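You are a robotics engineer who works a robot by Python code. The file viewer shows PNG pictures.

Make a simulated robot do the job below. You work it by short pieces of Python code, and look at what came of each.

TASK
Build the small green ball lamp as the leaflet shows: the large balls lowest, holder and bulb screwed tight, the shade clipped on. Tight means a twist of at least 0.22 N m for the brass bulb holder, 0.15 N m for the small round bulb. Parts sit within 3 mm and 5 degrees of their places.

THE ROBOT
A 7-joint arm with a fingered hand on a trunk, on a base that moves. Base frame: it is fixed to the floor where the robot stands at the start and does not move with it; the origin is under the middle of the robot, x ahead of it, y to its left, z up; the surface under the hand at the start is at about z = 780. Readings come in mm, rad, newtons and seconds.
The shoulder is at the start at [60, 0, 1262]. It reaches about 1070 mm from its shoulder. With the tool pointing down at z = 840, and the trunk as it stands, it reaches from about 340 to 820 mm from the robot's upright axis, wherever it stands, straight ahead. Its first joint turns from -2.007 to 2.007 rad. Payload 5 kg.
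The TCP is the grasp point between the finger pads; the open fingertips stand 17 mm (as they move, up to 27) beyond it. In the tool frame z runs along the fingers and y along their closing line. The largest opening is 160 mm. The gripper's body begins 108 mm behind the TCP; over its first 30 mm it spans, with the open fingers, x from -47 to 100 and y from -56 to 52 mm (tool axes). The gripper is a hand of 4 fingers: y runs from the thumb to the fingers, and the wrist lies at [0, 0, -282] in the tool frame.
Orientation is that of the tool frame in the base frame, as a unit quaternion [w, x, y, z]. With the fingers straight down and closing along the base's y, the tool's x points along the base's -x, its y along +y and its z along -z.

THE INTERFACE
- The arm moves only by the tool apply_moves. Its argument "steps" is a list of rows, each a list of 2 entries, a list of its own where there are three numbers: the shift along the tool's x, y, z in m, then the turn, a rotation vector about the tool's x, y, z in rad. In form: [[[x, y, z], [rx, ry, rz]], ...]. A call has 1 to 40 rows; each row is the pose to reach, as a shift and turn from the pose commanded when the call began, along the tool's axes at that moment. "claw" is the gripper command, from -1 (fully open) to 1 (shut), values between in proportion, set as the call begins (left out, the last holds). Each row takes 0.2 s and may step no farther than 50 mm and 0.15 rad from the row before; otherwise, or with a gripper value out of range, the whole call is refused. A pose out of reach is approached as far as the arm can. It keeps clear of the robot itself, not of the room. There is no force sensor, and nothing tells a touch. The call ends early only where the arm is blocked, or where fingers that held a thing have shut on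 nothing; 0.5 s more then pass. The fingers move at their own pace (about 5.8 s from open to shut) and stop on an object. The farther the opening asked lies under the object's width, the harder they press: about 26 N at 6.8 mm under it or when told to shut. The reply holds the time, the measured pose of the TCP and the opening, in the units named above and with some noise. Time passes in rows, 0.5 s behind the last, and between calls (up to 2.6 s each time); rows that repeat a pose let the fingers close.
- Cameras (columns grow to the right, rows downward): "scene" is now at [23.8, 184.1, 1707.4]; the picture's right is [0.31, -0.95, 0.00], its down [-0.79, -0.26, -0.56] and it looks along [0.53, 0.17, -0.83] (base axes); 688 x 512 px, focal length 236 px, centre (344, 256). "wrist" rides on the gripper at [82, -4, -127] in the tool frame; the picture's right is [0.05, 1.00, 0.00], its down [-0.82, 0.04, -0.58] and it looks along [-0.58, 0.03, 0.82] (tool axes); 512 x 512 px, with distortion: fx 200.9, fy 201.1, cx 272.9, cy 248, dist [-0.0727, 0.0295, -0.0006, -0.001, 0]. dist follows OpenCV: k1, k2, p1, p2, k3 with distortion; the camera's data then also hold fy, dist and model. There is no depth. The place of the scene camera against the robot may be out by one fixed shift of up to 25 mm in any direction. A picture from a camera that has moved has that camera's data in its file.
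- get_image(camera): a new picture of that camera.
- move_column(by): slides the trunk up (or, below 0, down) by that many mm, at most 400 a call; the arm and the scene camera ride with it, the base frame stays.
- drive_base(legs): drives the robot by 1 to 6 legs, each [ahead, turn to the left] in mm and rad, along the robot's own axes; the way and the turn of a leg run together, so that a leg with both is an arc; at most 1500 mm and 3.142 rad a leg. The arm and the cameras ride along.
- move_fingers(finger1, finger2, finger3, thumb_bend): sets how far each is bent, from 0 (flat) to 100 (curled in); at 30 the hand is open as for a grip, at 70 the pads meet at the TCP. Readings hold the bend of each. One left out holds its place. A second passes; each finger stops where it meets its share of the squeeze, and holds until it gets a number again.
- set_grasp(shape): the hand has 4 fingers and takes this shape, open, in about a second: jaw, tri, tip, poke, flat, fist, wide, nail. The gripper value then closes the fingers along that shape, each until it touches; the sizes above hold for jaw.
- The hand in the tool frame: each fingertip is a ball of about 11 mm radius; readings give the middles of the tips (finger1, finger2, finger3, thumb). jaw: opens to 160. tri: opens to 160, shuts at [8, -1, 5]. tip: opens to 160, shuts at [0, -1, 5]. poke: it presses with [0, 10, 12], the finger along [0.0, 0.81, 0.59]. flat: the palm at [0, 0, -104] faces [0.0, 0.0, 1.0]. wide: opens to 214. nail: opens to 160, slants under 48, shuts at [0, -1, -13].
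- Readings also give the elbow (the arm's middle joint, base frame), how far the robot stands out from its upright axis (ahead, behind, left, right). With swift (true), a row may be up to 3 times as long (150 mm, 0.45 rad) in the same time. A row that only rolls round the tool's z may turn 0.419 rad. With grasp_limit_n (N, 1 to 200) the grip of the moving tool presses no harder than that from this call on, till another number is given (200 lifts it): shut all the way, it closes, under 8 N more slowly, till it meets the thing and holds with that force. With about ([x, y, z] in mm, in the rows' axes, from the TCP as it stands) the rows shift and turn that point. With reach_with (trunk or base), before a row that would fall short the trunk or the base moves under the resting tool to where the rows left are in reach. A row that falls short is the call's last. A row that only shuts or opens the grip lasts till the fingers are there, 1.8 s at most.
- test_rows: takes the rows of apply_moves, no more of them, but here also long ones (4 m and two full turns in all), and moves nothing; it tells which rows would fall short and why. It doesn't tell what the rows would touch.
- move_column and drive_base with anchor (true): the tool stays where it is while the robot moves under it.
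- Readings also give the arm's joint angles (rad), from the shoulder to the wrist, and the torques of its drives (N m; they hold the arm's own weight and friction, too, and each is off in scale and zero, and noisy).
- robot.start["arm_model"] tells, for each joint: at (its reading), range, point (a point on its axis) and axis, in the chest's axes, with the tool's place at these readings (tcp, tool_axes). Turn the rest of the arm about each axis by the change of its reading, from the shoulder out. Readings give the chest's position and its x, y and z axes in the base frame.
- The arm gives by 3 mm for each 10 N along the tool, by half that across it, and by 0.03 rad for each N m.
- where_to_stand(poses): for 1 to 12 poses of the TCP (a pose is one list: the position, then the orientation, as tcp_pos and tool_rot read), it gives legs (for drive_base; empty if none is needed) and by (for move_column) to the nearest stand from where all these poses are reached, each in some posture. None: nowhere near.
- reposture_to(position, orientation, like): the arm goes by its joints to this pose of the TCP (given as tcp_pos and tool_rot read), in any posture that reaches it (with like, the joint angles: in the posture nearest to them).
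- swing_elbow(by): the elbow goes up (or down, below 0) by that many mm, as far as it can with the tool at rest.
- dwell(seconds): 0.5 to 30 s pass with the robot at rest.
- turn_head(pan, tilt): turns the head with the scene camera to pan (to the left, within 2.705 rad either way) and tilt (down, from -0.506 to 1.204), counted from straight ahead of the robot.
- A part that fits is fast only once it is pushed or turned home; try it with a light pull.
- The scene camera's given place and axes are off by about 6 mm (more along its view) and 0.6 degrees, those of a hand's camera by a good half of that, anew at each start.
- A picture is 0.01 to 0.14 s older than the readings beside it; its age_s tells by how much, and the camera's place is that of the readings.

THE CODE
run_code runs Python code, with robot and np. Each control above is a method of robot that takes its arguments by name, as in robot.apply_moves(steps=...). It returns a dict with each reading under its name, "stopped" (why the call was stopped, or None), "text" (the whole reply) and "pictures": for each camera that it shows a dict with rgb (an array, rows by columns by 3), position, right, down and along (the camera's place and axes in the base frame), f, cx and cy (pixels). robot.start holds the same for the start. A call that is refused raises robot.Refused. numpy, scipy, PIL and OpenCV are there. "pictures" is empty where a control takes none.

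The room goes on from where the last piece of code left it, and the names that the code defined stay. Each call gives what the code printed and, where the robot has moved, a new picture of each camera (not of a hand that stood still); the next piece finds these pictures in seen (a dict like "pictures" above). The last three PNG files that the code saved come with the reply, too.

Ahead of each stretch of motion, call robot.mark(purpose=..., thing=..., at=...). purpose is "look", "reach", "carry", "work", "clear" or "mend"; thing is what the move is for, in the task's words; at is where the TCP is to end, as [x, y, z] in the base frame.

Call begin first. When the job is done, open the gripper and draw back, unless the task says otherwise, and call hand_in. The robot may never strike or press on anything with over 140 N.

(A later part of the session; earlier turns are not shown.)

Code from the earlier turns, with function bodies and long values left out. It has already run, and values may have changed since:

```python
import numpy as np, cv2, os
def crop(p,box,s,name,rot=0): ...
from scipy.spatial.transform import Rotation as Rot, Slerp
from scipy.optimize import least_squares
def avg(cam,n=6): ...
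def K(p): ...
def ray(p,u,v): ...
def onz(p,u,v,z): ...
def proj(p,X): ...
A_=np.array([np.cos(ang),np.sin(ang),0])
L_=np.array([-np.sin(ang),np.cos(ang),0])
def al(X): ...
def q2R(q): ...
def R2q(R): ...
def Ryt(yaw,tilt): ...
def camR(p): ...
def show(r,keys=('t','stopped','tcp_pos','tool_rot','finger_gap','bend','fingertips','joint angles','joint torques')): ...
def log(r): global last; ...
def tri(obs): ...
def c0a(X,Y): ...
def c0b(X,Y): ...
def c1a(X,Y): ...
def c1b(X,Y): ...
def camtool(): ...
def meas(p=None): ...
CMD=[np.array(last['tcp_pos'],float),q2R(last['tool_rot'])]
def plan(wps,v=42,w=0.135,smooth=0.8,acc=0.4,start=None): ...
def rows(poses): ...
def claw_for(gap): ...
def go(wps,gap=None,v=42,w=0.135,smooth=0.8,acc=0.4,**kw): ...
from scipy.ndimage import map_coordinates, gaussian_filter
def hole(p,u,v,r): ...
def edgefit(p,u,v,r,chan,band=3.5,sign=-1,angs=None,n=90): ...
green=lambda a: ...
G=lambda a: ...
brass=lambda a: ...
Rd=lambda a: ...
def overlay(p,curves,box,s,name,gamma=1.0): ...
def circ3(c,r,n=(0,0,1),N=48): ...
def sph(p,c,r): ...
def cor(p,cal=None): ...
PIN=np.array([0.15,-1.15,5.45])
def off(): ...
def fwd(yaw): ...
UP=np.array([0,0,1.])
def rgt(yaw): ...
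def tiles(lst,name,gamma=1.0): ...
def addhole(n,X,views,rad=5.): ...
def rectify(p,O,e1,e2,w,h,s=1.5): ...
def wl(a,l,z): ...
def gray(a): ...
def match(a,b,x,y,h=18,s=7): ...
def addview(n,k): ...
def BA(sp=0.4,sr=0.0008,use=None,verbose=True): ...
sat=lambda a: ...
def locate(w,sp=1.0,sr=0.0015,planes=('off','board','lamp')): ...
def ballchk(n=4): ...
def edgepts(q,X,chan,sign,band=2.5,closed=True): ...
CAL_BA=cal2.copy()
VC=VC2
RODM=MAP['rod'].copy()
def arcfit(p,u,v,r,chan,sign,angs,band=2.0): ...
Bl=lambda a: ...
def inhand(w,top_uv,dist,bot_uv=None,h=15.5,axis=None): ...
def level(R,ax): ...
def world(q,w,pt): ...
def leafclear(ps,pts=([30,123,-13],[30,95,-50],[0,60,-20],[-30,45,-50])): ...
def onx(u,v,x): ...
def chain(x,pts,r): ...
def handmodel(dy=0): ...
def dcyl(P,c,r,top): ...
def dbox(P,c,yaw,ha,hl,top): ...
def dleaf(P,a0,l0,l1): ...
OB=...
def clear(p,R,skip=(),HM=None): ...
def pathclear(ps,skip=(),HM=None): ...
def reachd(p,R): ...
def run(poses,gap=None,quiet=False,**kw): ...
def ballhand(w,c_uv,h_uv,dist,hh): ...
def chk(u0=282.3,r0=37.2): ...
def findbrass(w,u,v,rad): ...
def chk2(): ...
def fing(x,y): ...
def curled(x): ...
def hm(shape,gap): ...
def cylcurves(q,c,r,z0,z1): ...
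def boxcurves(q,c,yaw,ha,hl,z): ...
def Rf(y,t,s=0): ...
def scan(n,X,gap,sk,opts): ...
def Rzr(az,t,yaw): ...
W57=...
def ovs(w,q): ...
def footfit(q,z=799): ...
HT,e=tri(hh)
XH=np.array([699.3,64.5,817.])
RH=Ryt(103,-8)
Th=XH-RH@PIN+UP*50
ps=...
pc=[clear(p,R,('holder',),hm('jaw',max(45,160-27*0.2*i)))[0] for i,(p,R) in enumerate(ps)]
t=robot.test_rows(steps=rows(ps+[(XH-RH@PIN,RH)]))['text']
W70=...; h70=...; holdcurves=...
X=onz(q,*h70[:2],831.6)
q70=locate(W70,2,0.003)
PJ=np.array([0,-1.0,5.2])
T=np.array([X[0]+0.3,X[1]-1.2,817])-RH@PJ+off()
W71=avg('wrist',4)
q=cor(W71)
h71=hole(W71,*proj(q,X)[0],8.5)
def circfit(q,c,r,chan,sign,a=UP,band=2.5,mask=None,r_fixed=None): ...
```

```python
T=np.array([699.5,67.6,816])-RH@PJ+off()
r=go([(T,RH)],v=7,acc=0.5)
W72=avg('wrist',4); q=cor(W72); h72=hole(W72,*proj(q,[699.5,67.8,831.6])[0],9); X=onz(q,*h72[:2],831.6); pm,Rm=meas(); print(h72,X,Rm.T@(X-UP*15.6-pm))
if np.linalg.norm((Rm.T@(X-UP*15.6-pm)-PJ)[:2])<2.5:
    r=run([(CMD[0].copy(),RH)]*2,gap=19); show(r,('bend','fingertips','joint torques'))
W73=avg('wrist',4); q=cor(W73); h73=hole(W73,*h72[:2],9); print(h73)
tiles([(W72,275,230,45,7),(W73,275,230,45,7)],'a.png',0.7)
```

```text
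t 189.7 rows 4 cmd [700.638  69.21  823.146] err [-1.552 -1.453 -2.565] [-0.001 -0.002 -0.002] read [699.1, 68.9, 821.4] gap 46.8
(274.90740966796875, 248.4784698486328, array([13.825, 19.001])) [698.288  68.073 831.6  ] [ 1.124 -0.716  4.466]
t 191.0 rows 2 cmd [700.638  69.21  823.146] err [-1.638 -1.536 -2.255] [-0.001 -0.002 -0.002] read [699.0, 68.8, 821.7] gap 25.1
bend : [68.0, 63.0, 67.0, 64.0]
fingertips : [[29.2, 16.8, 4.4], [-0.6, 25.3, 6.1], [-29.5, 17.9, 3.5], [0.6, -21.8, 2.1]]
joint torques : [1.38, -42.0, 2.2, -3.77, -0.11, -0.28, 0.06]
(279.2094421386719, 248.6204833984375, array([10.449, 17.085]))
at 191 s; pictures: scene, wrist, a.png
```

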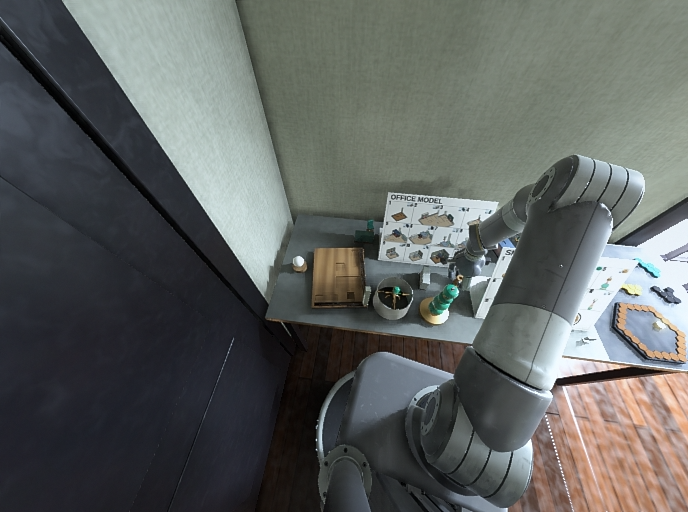

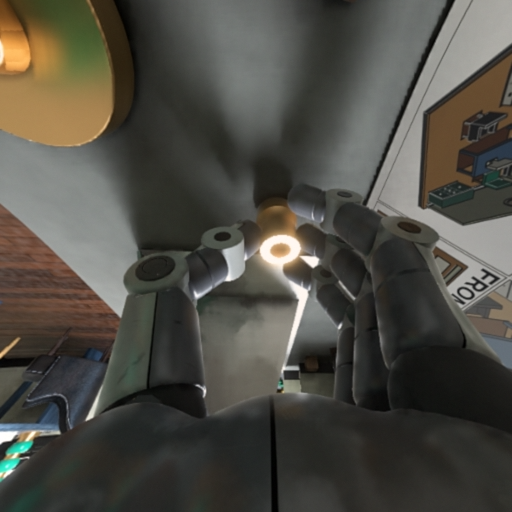

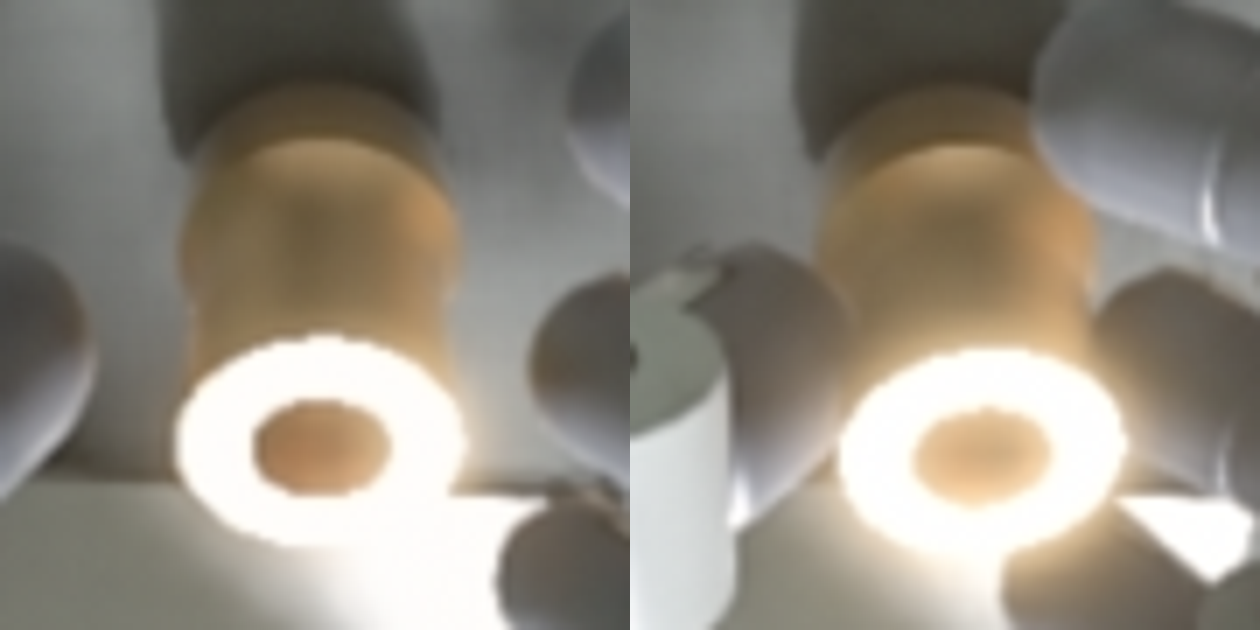

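```python
robot.mark(purpose='carry',thing='brass bulb holder',at=[540,141,1030])
r=go([(CMD[0]+UP*30+L_*3,RH)],v=11,acc=0.45); show(r,('fingertips',))
W74=avg('wrist',6)
def arcpts(q,c,r,a,th):
    e1=q['position']-c; e1-=a*(e1@a); e1/=np.linalg.norm(e1); e2=np.cross(a,e1); th=np.radians(th)
    return c+r*(np.outer(np.cos(th),e1)+np.outer(np.sin(th),e2))
def arcedge(q,c,r,a,th,chan,sign,band):
    uv=proj(q,arcpts(q,c,r,a,th)); t=proj(q,arcpts(q,c,r,a,th+1))-uv; n=np.c_[t[:,1],-t[:,0]]; n/=np.linalg.norm(n,axis=1)[:,None]
    n*=np.sign(((uv-proj(q,c))*n).sum(1))[:,None]; rr=np.linspace(-band,band,51); g=chan(np.asarray(q['rgb'],float))
    pr=map_coordinates(g,[uv[:,1:]+n[:,1:]*rr,uv[:,:1]+n[:,:1]*rr],order=3); gr=np.gradient(pr,axis=1); gr=np.abs(gr) if sign==0 else (sign*gr).clip(0); d=gr**4
    return uv+n*((d*rr).sum(1)/(d.sum(1)+1e-12))[:,None],n
def axisfit(q,c,a,arcs,dist=None,its=4,bands=(3,2,1.5,1.5)):
    for it in range(its):
        E=[arcedge(q,c-dz*a,r,a,th,ch,sg,bands[it]) for dz,r,th,ch,sg in arcs]
        def mk(x):
            aa=a+np.array([x[3],x[4],0])/50; return c+x[:3],aa/np.linalg.norm(aa)
        def f(x):
            cc,aa=mk(x); e=[((proj(q,arcpts(q,cc-dz*aa,r,aa,th))-p)*n).sum(1) for (dz,r,th,_,_),(p,n) in zip(arcs,E)]
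            e=np.concatenate(e)/0.3; e=np.sign(e)*np.sqrt(2*(np.sqrt(1+e*e)-1))
            return e if dist is None else np.r_[e,(np.linalg.norm(cc-q['position'])-dist)*20]
        s=least_squares(f,np.zeros(5),jac='3-point'); c,a=mk(s.x)
    return c,a,np.linalg.norm(c-q['position']),s.fun.std()*0.3
q=cor(W72,CAL_BA); c=onz(q,*h72[:2],831.6); full=np.arange(0,360,6.); near=np.arange(-60,61,3.)
for dz in (30,31,32,33,34):
    for rf in (16,16.5,17):
        p,n=arcedge(q,c-dz*UP,rf,UP,near,Rd,-1,2); e=((p-proj(q,arcpts(q,c-dz*UP,rf,UP,near)))*n).sum(1); print(dz,rf,e.mean().round(2),e.std().round(2),end=' | ')
    print()
print(np.linalg.norm(c-q['position']))
tiles([(W73,275,230,45,7),(W74,275,230,45,7)],'a.png',0.7)
```

```text
t 192.5 rows 5 cmd [699.973  72.135 853.146] err [-1.831 -0.517 -1.299] [-0.    -0.002 -0.002] read [698.3, 73.1, 851.2] gap 18.9
fingertips : [[30.1, 15.1, 5.4], [0.3, 24.7, 6.8], [-30.6, 16.9, 4.5], [0.5, -21.3, 4.1]]
30 16 0.7 0.96 | 30 16.5 0.2 0.81 | 30 17 -0.11 0.55 | 
31 16 0.22 0.76 | 31 16.5 -0.29 0.63 | 31 17 -0.42 0.63 | 
32 16 -0.28 0.59 | 32 16.5 -0.61 0.36 | 32 17 -0.89 0.88 | 
33 16 -0.79 0.47 | 33 16.5 -0.99 0.71 | 33 17 -1.22 1.02 | 
34 16 -1.18 0.54 | 34 16.5 -1.28 0.96 | 34 17 -1.26 1.1 | 
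140.67596622999312
at 193 s; pictures: scene, wrist, a.png
```

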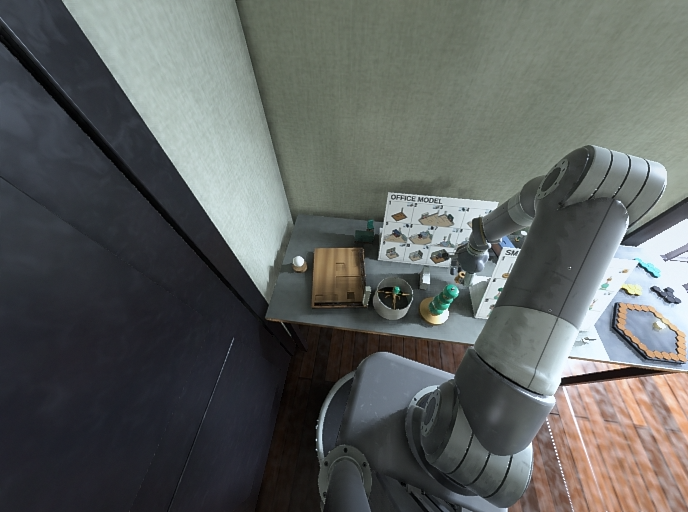

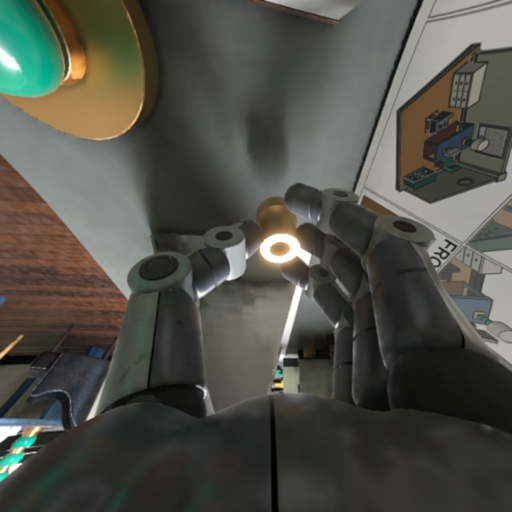

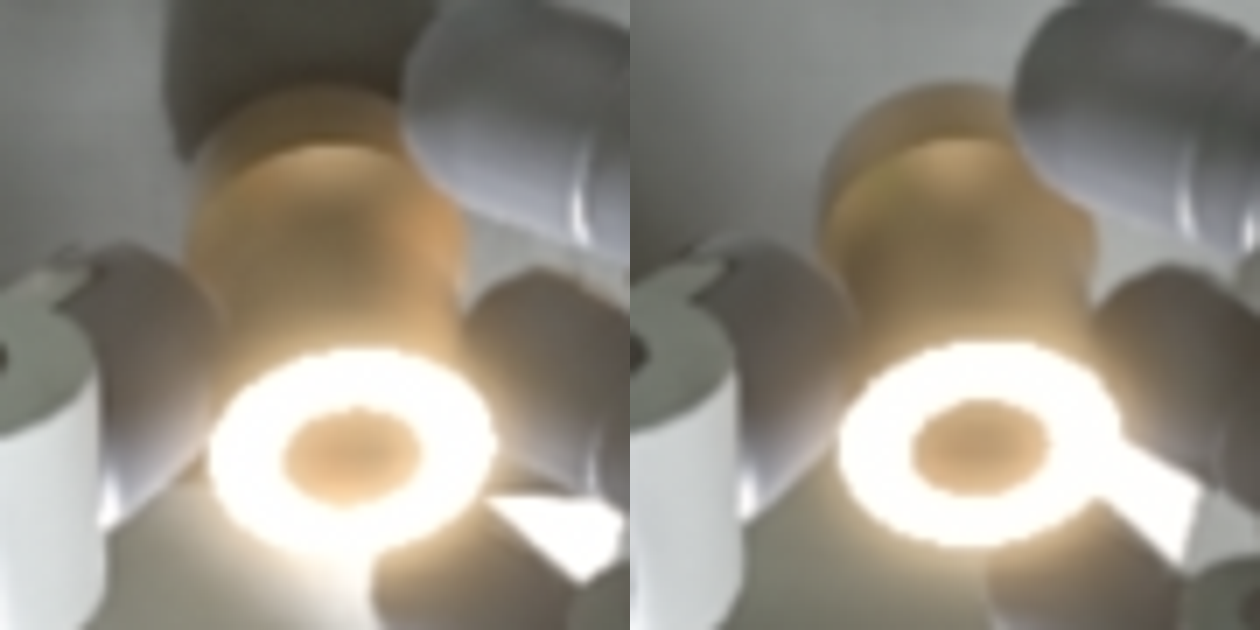

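```python
near=np.arange(-36,37,3.)
ARCS=[(0,6.8,full,Bl,1),(31.5,16.3,near,Rd,-1)]
print(axisfit(q,c,UP,ARCS,140.7))
q=cor(W74,CAL_BA); c,a,dd,sd=axisfit(q,q['position']+140.7*ray(q,279.5,248.4),UP+0.055*rgt(103),ARCS,140.7); print(c,a,np.degrees([a@fwd(103),a@rgt(103)]),sd)
a=UP+np.tan(np.radians(3.3))*rgt(103); a/=np.linalg.norm(a)
HH=47.
bt,ax=inhand(W74,(279.5,248.2),140.7,h=HH,axis=a); print(bt,ax)
OB.pop('holder')
Rl=level(Ryt(243,-8),ax); T=RODM+UP*45-Rl@bt+np.array([0.5,1.5,0])
ps=plan([(CMD[0]+UP*90+L_*8-A_*5,RH),([660,100,1060],Ryt(128,-8)),([590,130,1110],level(Ryt(190,-8),ax)),(T+UP*15,level(Ryt(236,-8),ax)),(T,Rl)],v=30,acc=0.3,smooth=0.8)
pc=pathclear(ps,(),hm('jaw',28)); print(len(ps),pc); t=robot.test_rows(steps=rows(ps))['text']; print(t)
if min(pc)[0]>10 and t.startswith('every'):
    r=run(ps); show(r,('fingertips','joint angles','joint torques'))
    W75=avg('wrist',6); q=locate(W75,2,0.003)
    d=RODM-world(q,W75,bt); print('rod-bore',d)
    def ovh(w,q,name='a.png'):
        b=world(q,w,bt); c=world(q,w,bt+HH*ax); a=(c-b)/HH
        overlay(w,[proj(q,circ3(c,14.3,a)),proj(q,circ3(c,7,a,N=24)),proj(q,circ3(c-31.5*a,16.3,a)),proj(q,circ3(b,16.,a)),proj(q,circ3(RODM,3.8,N=24))],(227,170,327,275),10,name,0.7)
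    ovh(W75,q)
```

```text
(array([699.447,  69.158, 831.742]), array([ 0.   , -0.002,  1.   ]), np.float64(140.68583431085304), np.float64(0.12764488257570886))
[701.318  73.797 863.04 ] [0.05  0.006 0.999] [-0.301  2.893] 0.17406881912162492
[ 6.743  0.755 35.43 ] [-0.14   0.059 -0.988]
25 [(26, 'leafL'), (30, 'leafL'), (30, 'leafL'), (35, 'leafL'), (52, 'leafL'), (54, 'leafL'), (55, 'leafL'), (61, 'leafL'), (72, 'leafL'), (83, 'leafL'), (87, 'stack'), (85, 'stack'), (83, 'rod'), (81, 'rod'), (82, 'rod'), (84, 'rod'), (85, 'rod'), (84, 'rod'), (82, 'rod'), (80, 'rod'), (79, 'rod'), (78, 'rod'), (73, 'rod'), (68, 'rod'), (64, 'rod')]
every row is in reach
fingertips at the last pose, as now bent (base frame): [[515.0, 123.0, 1072.0], [520.0, 154.0, 1075.0], [541.0, 177.0, 1080.0], [561.0, 133.0, 1075.0]]
t 198.0 rows 25 cmd [ 543.722  143.003 1082.276] err [-0.366 -1.411 -1.077] [-0.001  0.005 -0.   ] read [542.4, 143.0, 1079.2] gap 19.8
fingertips : [[30.1, 17.4, 4.7], [-0.1, 23.8, 7.0], [-29.7, 19.5, 6.3], [-0.1, -23.2, 3.2]]
joint angles : [0.998, 0.241, 0.85, 2.222, -0.278, 0.899, -3.002]
joint torques : [0.99, -19.41, 4.27, -5.75, 0.31, 0.08, 0.11]
locate n 16 d [-0.27   1.785  0.527] [ 0.234 -0.739  1.795] rms 0.06
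rod-bore [  0.366  -1.933 -44.511]
at 198 s; pictures: scene, wrist, a.png
```

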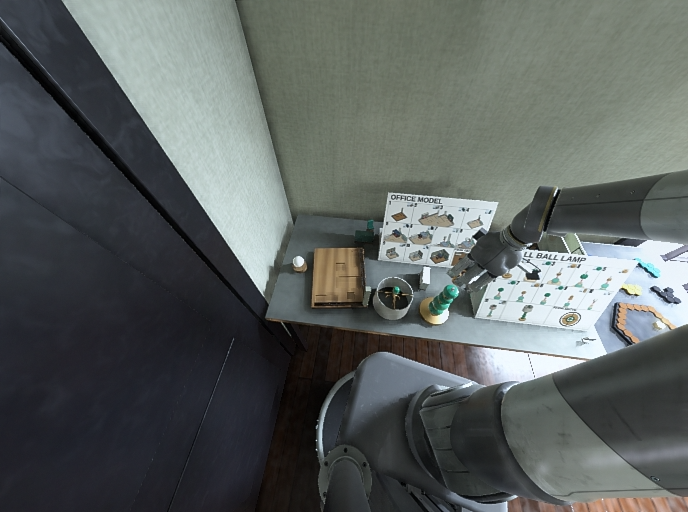

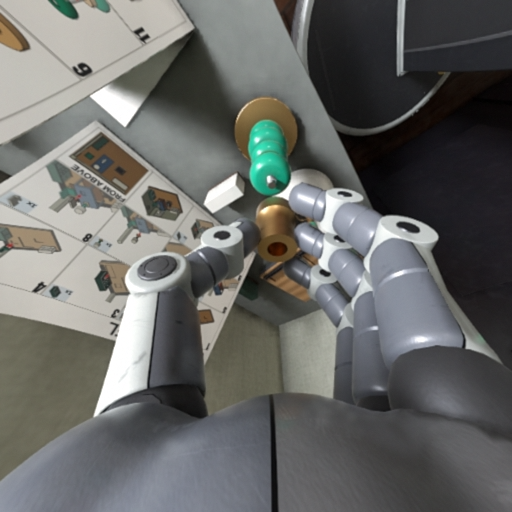

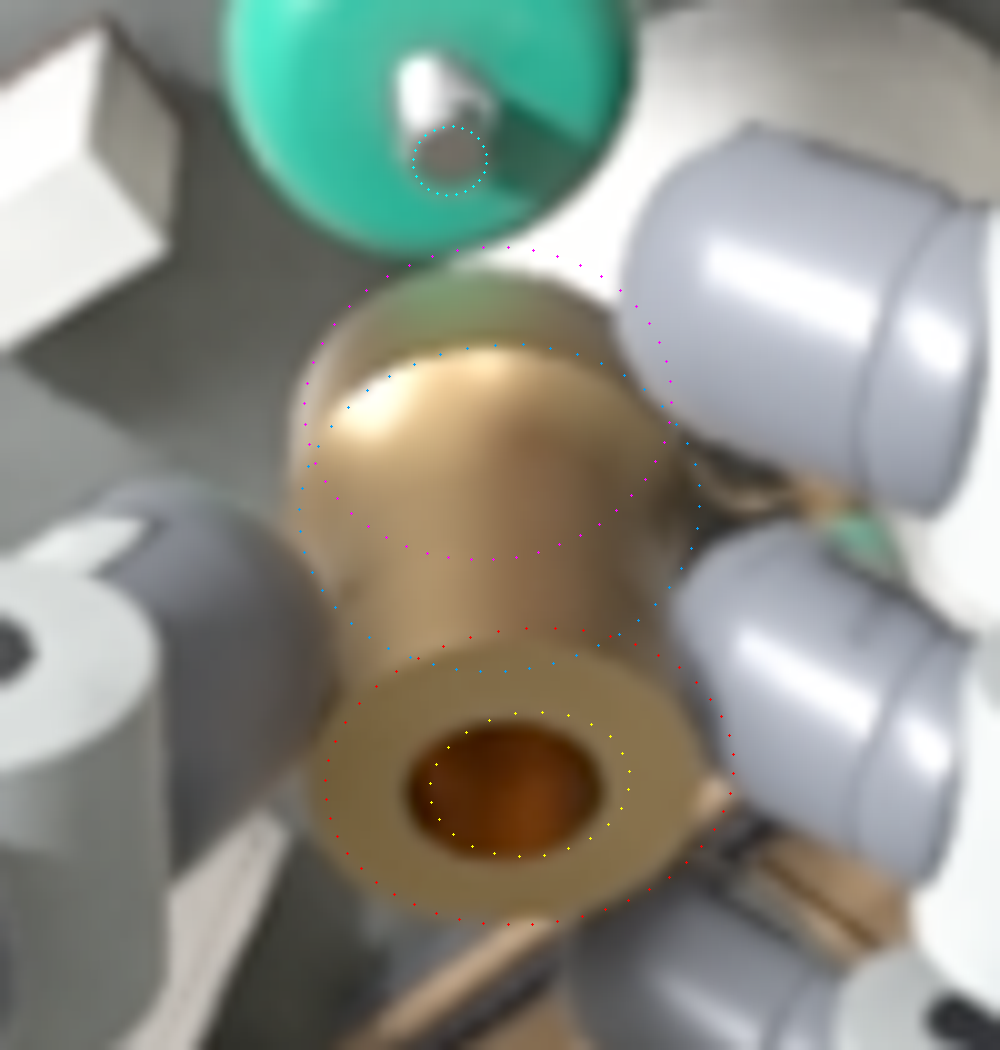

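```python
HH=46.
def holderhand(w,q,c0,a0,dist=140.9):
    A=[(0,6.9,full,Rd,1),(31.5,16.3,np.arange(-45,46,3.),Rd,-1)]
    c,a,dd,sd=axisfit(q,c0,a0,A,dist); pm,Rm=meas(w); y=np.degrees(np.arctan2(Rm[0,1],-Rm[1,1]))
    print('top',c-RODM,'tilt',np.degrees([a@fwd(y),a@rgt(y)]),'px',proj(q,c),'sd',round(sd,2))
    q0=cor(w,CAL_BA); M=Rm.T@camR(q0)@camR(q).T
    return Rm.T@(q0['position']-pm)+M@(c-HH*a-q['position']),M@a
bt,ax=holderhand(W75,q,q['position']+140.9*ray(q,276.9,248.5),UP); print(bt,ax)
ovh(W75,q,'b.png')
d=RODM-world(q,W75,bt); print(d)
Rn=level(Rot.from_euler('z',-4,degrees=True).as_matrix()@CMD[1],ax)
T=CMD[0]+CMD[1]@bt+d+UP*7-Rn@bt
r=go([(T+UP*18,Rn),(T,Rn)],v=12,acc=0.3,smooth=0.4); Rl=Rn
W76=avg('wrist',6); q=locate(W76,2,0.003); bt,ax=holderhand(W76,q,world(q,W76,bt+HH*ax),UP); d=RODM-world(q,W76,bt); print('rod-bore',d, footfit(q)); ovh(W76,q); show(r,('joint angles','joint torques'))
```

```text
top [ 1.654  1.658 91.569] tilt [-0.42  -1.465] px [[276.964 248.827]] sd 0.1
[ 6.259  0.074 34.367] [-0.145  0.037 -0.989]
[ -0.454  -1.892 -45.586]
t 199.6 rows 6 cmd [ 542.529  141.186 1043.736] err [-3.298 -1.447 -1.229] [ 0.003  0.004 -0.001] read [540.0, 141.2, 1042.3] gap 19.8
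locate n 22 d [1.2   1.67  0.744] [-0.375 -3.105  1.225] rms 0.1
top [-0.973 -0.265 53.106] tilt [ 0.135 -0.104] px [[276.929 248.822]] sd 0.1
rod-bore [ 0.988  0.129 -7.106] (array([ 0.326, -0.16 , 55.539]), np.int64(107))
joint angles : [0.948, 0.3, 0.792, 2.279, -0.295, 0.737, -2.852]
joint torques : [1.42, -19.66, 4.76, -4.93, 0.09, -0.13, 0.03]
at 200 s; pictures: scene, wrist, b.png, a.png
```

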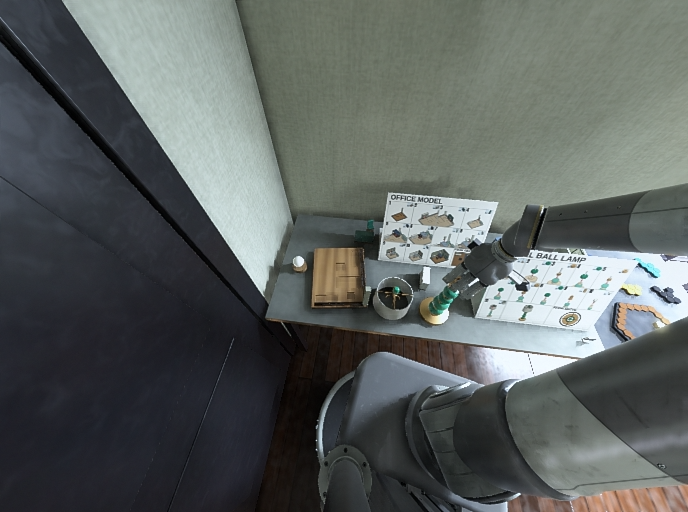

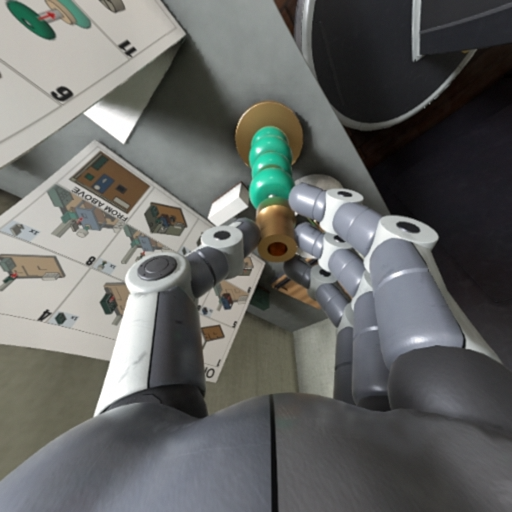

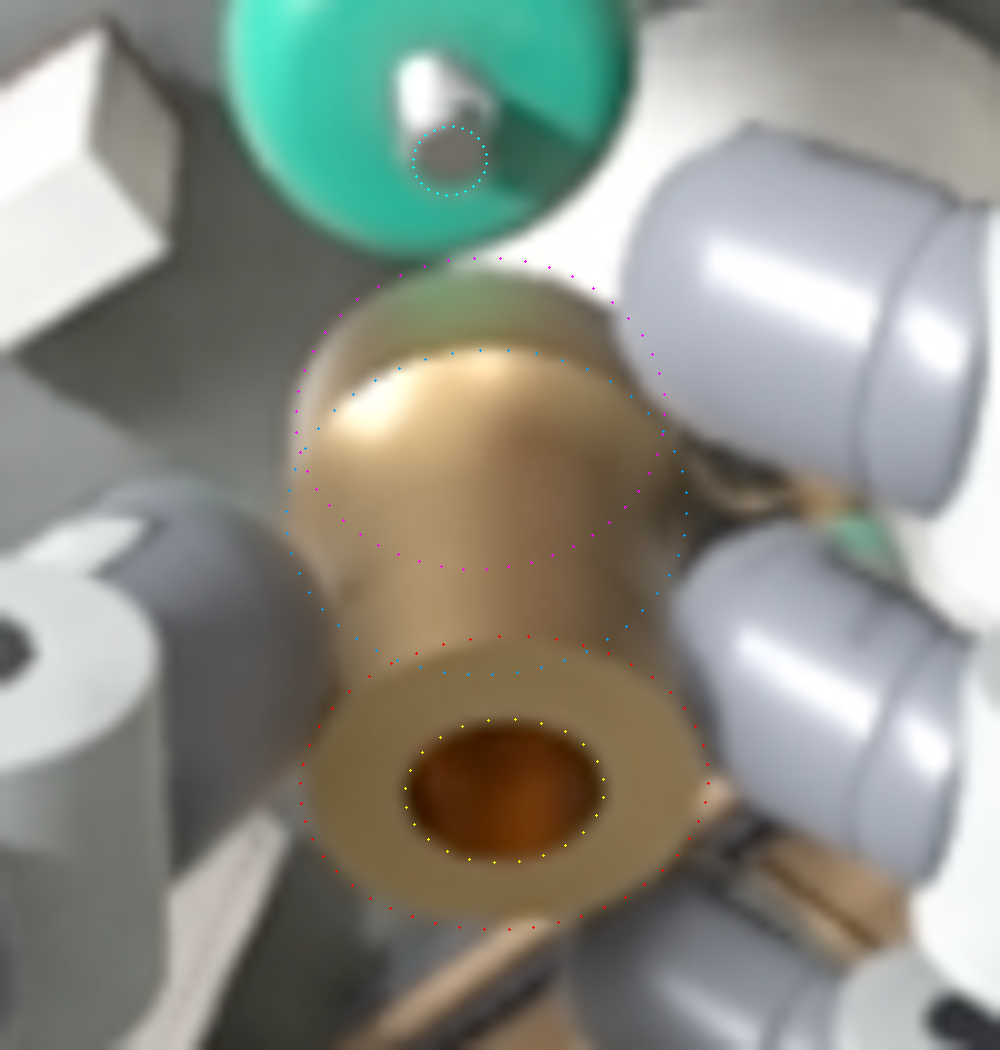

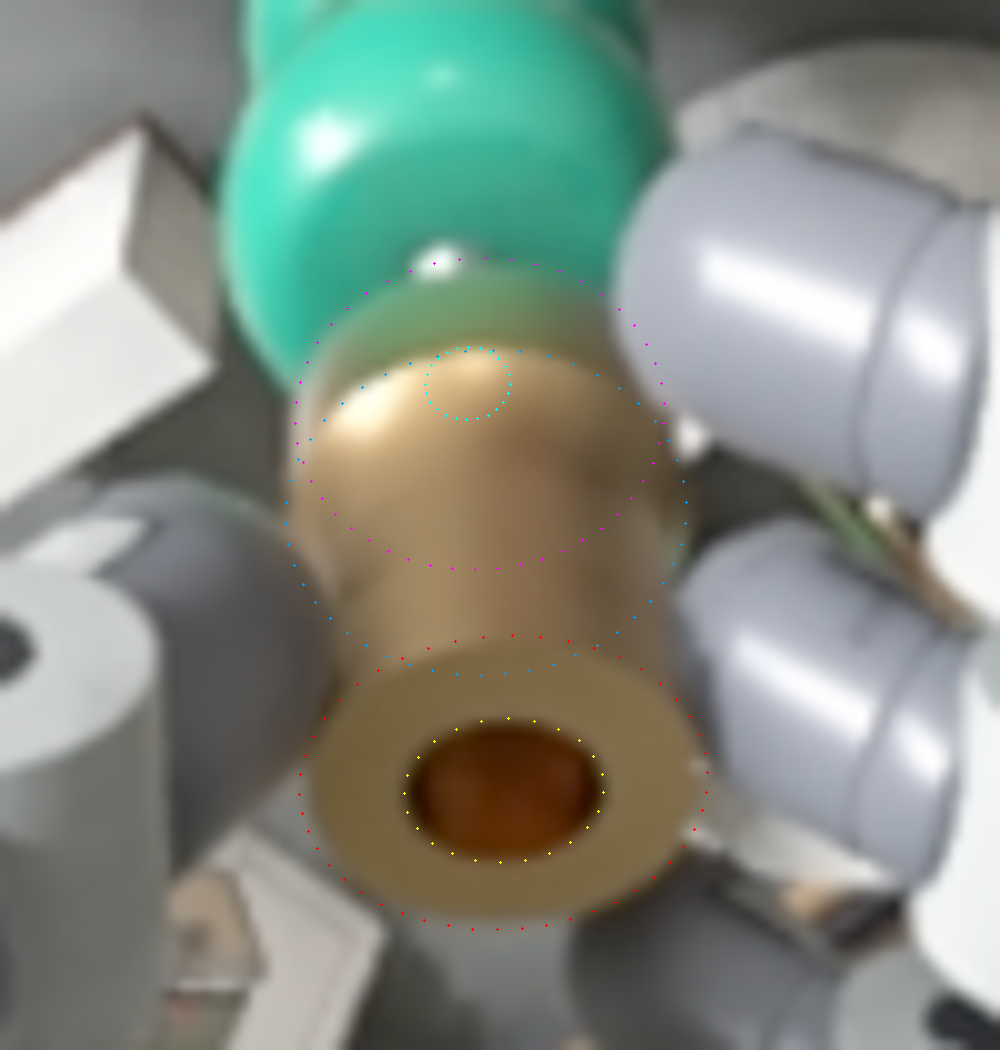

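```python
AM=robot.start['arm_model']
def fk(qj):
    R=np.eye(3); t=np.zeros(3); axs=[];pts=[]
    for a,p,q0,qq in zip(AM['axis'],AM['point'],AM['at'],qj):
        a=np.array(a); a=a/np.linalg.norm(a); p=np.array(p,float); axs.append(R@a); pts.append(R@p+t)
        Rj=Rot.from_rotvec(a*(qq-q0)).as_matrix(); t=t+R@(p-Rj@p); R=R@Rj
    tcp=R@np.array(AM['tcp'])+t
    return tcp,np.array([np.r_[np.cross(a,tcp-p)/1000,a] for a,p in zip(axs,pts)])
def force(r,r0):
    Jt=fk(r['joint angles'])[1]; dt=np.array(r['joint torques'])-np.array(r0['joint torques']); sg=np.array([.6,.9,.5,.3,.18,.1,.05])
    A=np.vstack([Jt/sg[:,None],np.diag([1/15,1/15,1/50,1/.15,1/.15,1/1.])]); return -np.linalg.lstsq(A,np.r_[dt/sg,np.zeros(6)],rcond=None)[0]
r0=last
T=CMD[0]+np.array([0.8,0.1,0])
r=go([(T-UP*3,Rl),(T-UP*11.5,Rl)],v=3,smooth=0.3,acc=0.6); F=force(r,r0); print('F',F)
n=0
while F[2]<3.5 and n<3:
    r=run([(CMD[0]-UP*2.5,Rl)]); F=force(r,r0); print('F',F); n+=1
W77=avg('wrist',6); q=locate(W77,2,0.003); bt,ax=holderhand(W77,q,world(q,W77,bt+HH*ax),UP); d=RODM-world(q,W77,bt); print('rod-bore',d, footfit(q)); ovh(W77,q); show(r,('fingertips','joint torques'))
```

```text
t 200.9 rows 5 cmd [ 543.329  141.286 1032.236] err [-1.176 -2.466 -3.007] [ 0.004  0.006 -0.001] read [542.7, 137.5, 1030.6] gap 19.7
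F [-0.243 -0.819 -0.187  0.08   0.043  0.055]
t 201.4 rows 1 cmd [ 543.329  141.286 1029.736] err [-3.006 -2.993 -0.837] [0.004 0.005 0.   ] read [541.3, 139.3, 1028.8] gap 19.2
F [ 1.048 -0.568 -2.148  0.05   0.083 -0.034]
t 202.1 rows 1 cmd [ 543.329  141.286 1027.236] err [-1.018 -1.889 -0.96 ] [0.003 0.002 0.002] read [541.5, 140.9, 1025.4] gap 18.9
F [ 0.107 -1.477  0.913  0.052  0.074  0.023]
t 202.8 rows 1 cmd [ 543.329  141.286 1024.736] err [-1.536 -2.941 -1.483] [0.002 0.004 0.001] read [542.2, 139.3, 1024.3] gap 18.5
F [-0.448 -2.067  2.43   0.083  0.058  0.105]
locate n 8 d [0.576 1.894 1.832] [ 1.501 -1.624  1.188] rms 0.08
top [ 0.761 -1.312 34.95 ] tilt [-5.949  3.474] px [[276.949 248.678]] sd 0.2
rod-bore [-0.699  6.842 10.716] (array([ 0.672,  0.268, 55.826]), np.int64(103))
fingertips : [[29.8, 19.1, 5.6], [0.3, 21.7, 7.3], [-30.1, 20.7, 6.6], [-1.2, -22.9, 4.2]]
joint torques : [0.63, -20.49, 5.74, -4.08, 0.27, -0.19, 0.14]
at 203 s; pictures: scene, wrist, a.png
```

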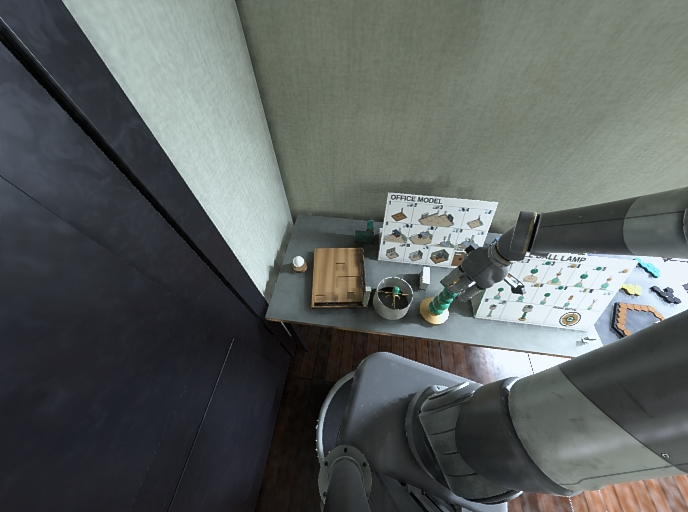

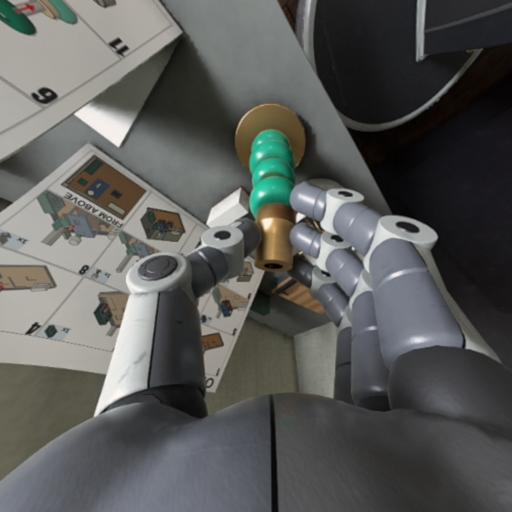

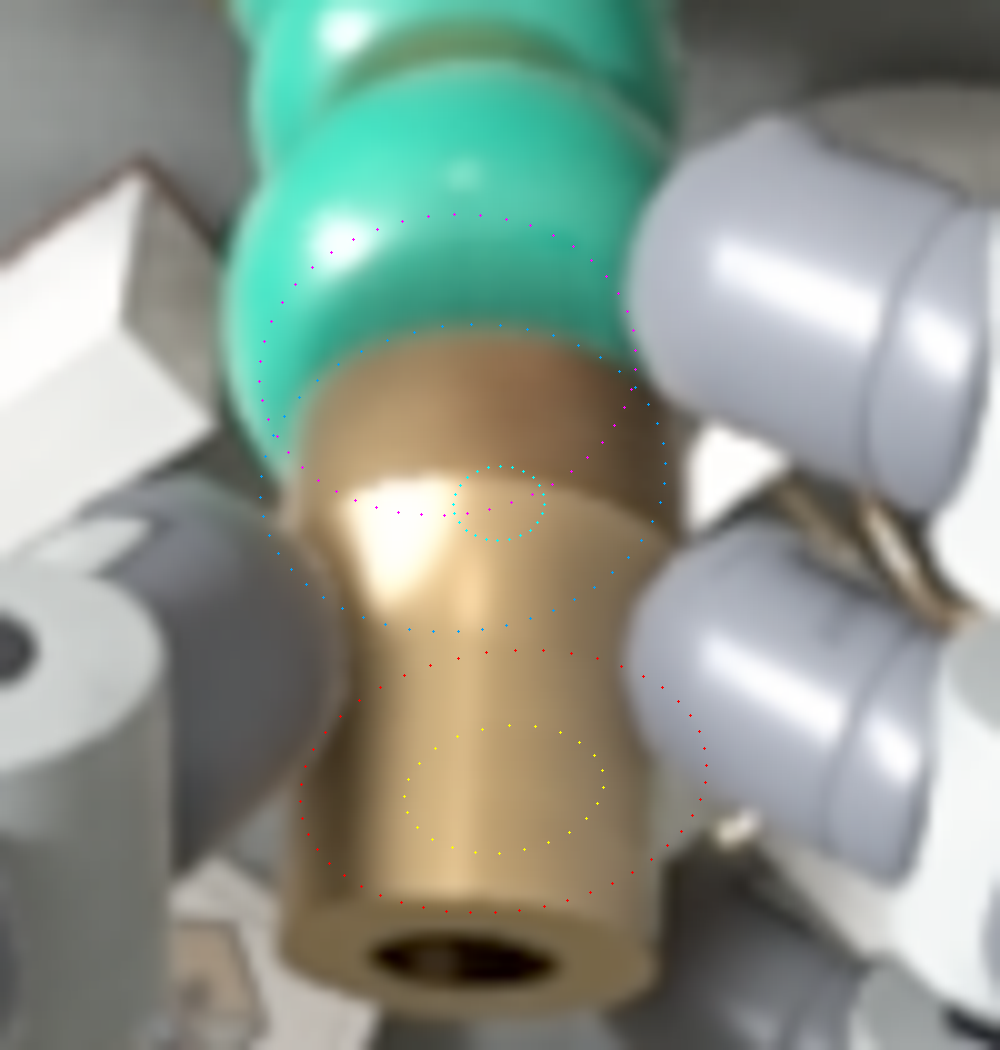

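```python
pm,Rm=meas()
c0=q['position']+148*ray(q,273.1,265.3); a0=Rm@np.array([-np.sin(np.radians(32)),-0.03,-np.cos(np.radians(32))]); a0/=np.linalg.norm(a0)
A=[(0,6.9,full,Rd,1),(31.5,16.3,np.arange(-45,46,3.),Rd,-1),(44.5,16.3,np.arange(-50,51,3.),green,1)]
c,a,dd,sd=axisfit(q,c0,a0,A,None,bands=(4,3,2,1.5)); print(c-RODM,a,dd,sd)
q0=cor(W77,CAL_BA); M=Rm.T@camR(q0)@camR(q).T
def totool(X): return Rm.T@(q0['position']-pm)+M@(X-q['position'])
print('tool top',totool(c),'bottom',totool(c-46*a),'axis',M@a,'rod tip',totool(RODM),'bottom-rod',c-46*a-RODM)
for f in last['fingertips']:
    v=np.array(f)-totool(c); s=-v@(M@a); print(f,'along',round(s,1),'radial',np.linalg.norm(v+s*(M@a)).round(1),(v+s*(M@a)))
overlay(W77,[proj(q,circ3(c,14.,a)),proj(q,circ3(c,7,a,N=24)),proj(q,circ3(c-31.5*a,16.3,a)),proj(q,circ3(c-46*a,16.,a)),proj(q,circ3(RODM,3.8,N=24)),proj(q,circ3(c-46*a,5.,a,N=24))],(227,180,327,285),10,'a.png',0.7)
S77=avg('scene',6); crop(S77,(425,245,505,325),14,'b.png'); print(last['text'])
```

```text
[10.131  9.865 38.239] [0.253 0.313 0.915] 148.9483947770335 0.1645869157484182
tool top [-15.01   -0.405 -12.271] bottom [ 9.312  0.434 26.764] axis [-0.529 -0.018 -0.849] rod tip [ 4.13   1.647 23.668] bottom-rod [-1.491 -4.552 -3.869]
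[29.8, 19.1, 5.6] along 39.2 radial 34.2 [ 24.076  18.79  -15.405]
[0.3, 21.7, 7.3] along 25.1 radial 21.8 [ 2.035 21.647 -1.733]
[-30.1, 20.7, 6.6] along 8.4 radial 31.0 [-19.542  20.952  11.726]
[-1.2, -22.9, 4.2] along 20.9 radial 23.1 [  2.776 -22.875  -1.238]
t: 202.8
tcp_pos: [542.2, 139.3, 1024.3]
tool_rot: [0.053, -0.49, 0.868, 0.054]
finger_gap: 18.5
shape: jaw
bend: [66.0, 64.0, 65.0, 66.0]
fingertips: [[29.8, 19.1, 5.6], [0.3, 21.7, 7.3], [-30.1, 20.7, 6.6], [-1.2, -22.9, 4.2]]
joint angles: [0.911, 0.347, 0.757, 2.285, -0.33, 0.682, -2.801]
joint torques: [0.63, -20.49, 5.74, -4.08, 0.27, -0.19, 0.14]
elbow: [267.4, 68.5, 1596.2]
joints allow a turn about the tool's z of: [6.283, -0.698]
trunk travel left (down, up): [-852.0, 138.0]
robot x, y, heading: [83.4, 167.8, 0.031]
stands out: [525.0, 302.0, 345.0, 345.0]
chest position: [86.9, 171.9, 1243.4]
chest axes: [[0.9995, 0.0321, 0.0002], [-0.0321, 0.9995, 0.0], [-0.0002, 0.0, 1.0]]
head pan, tilt: [0.318, 0.981]
at 203 s; pictures: a.png, b.png
```

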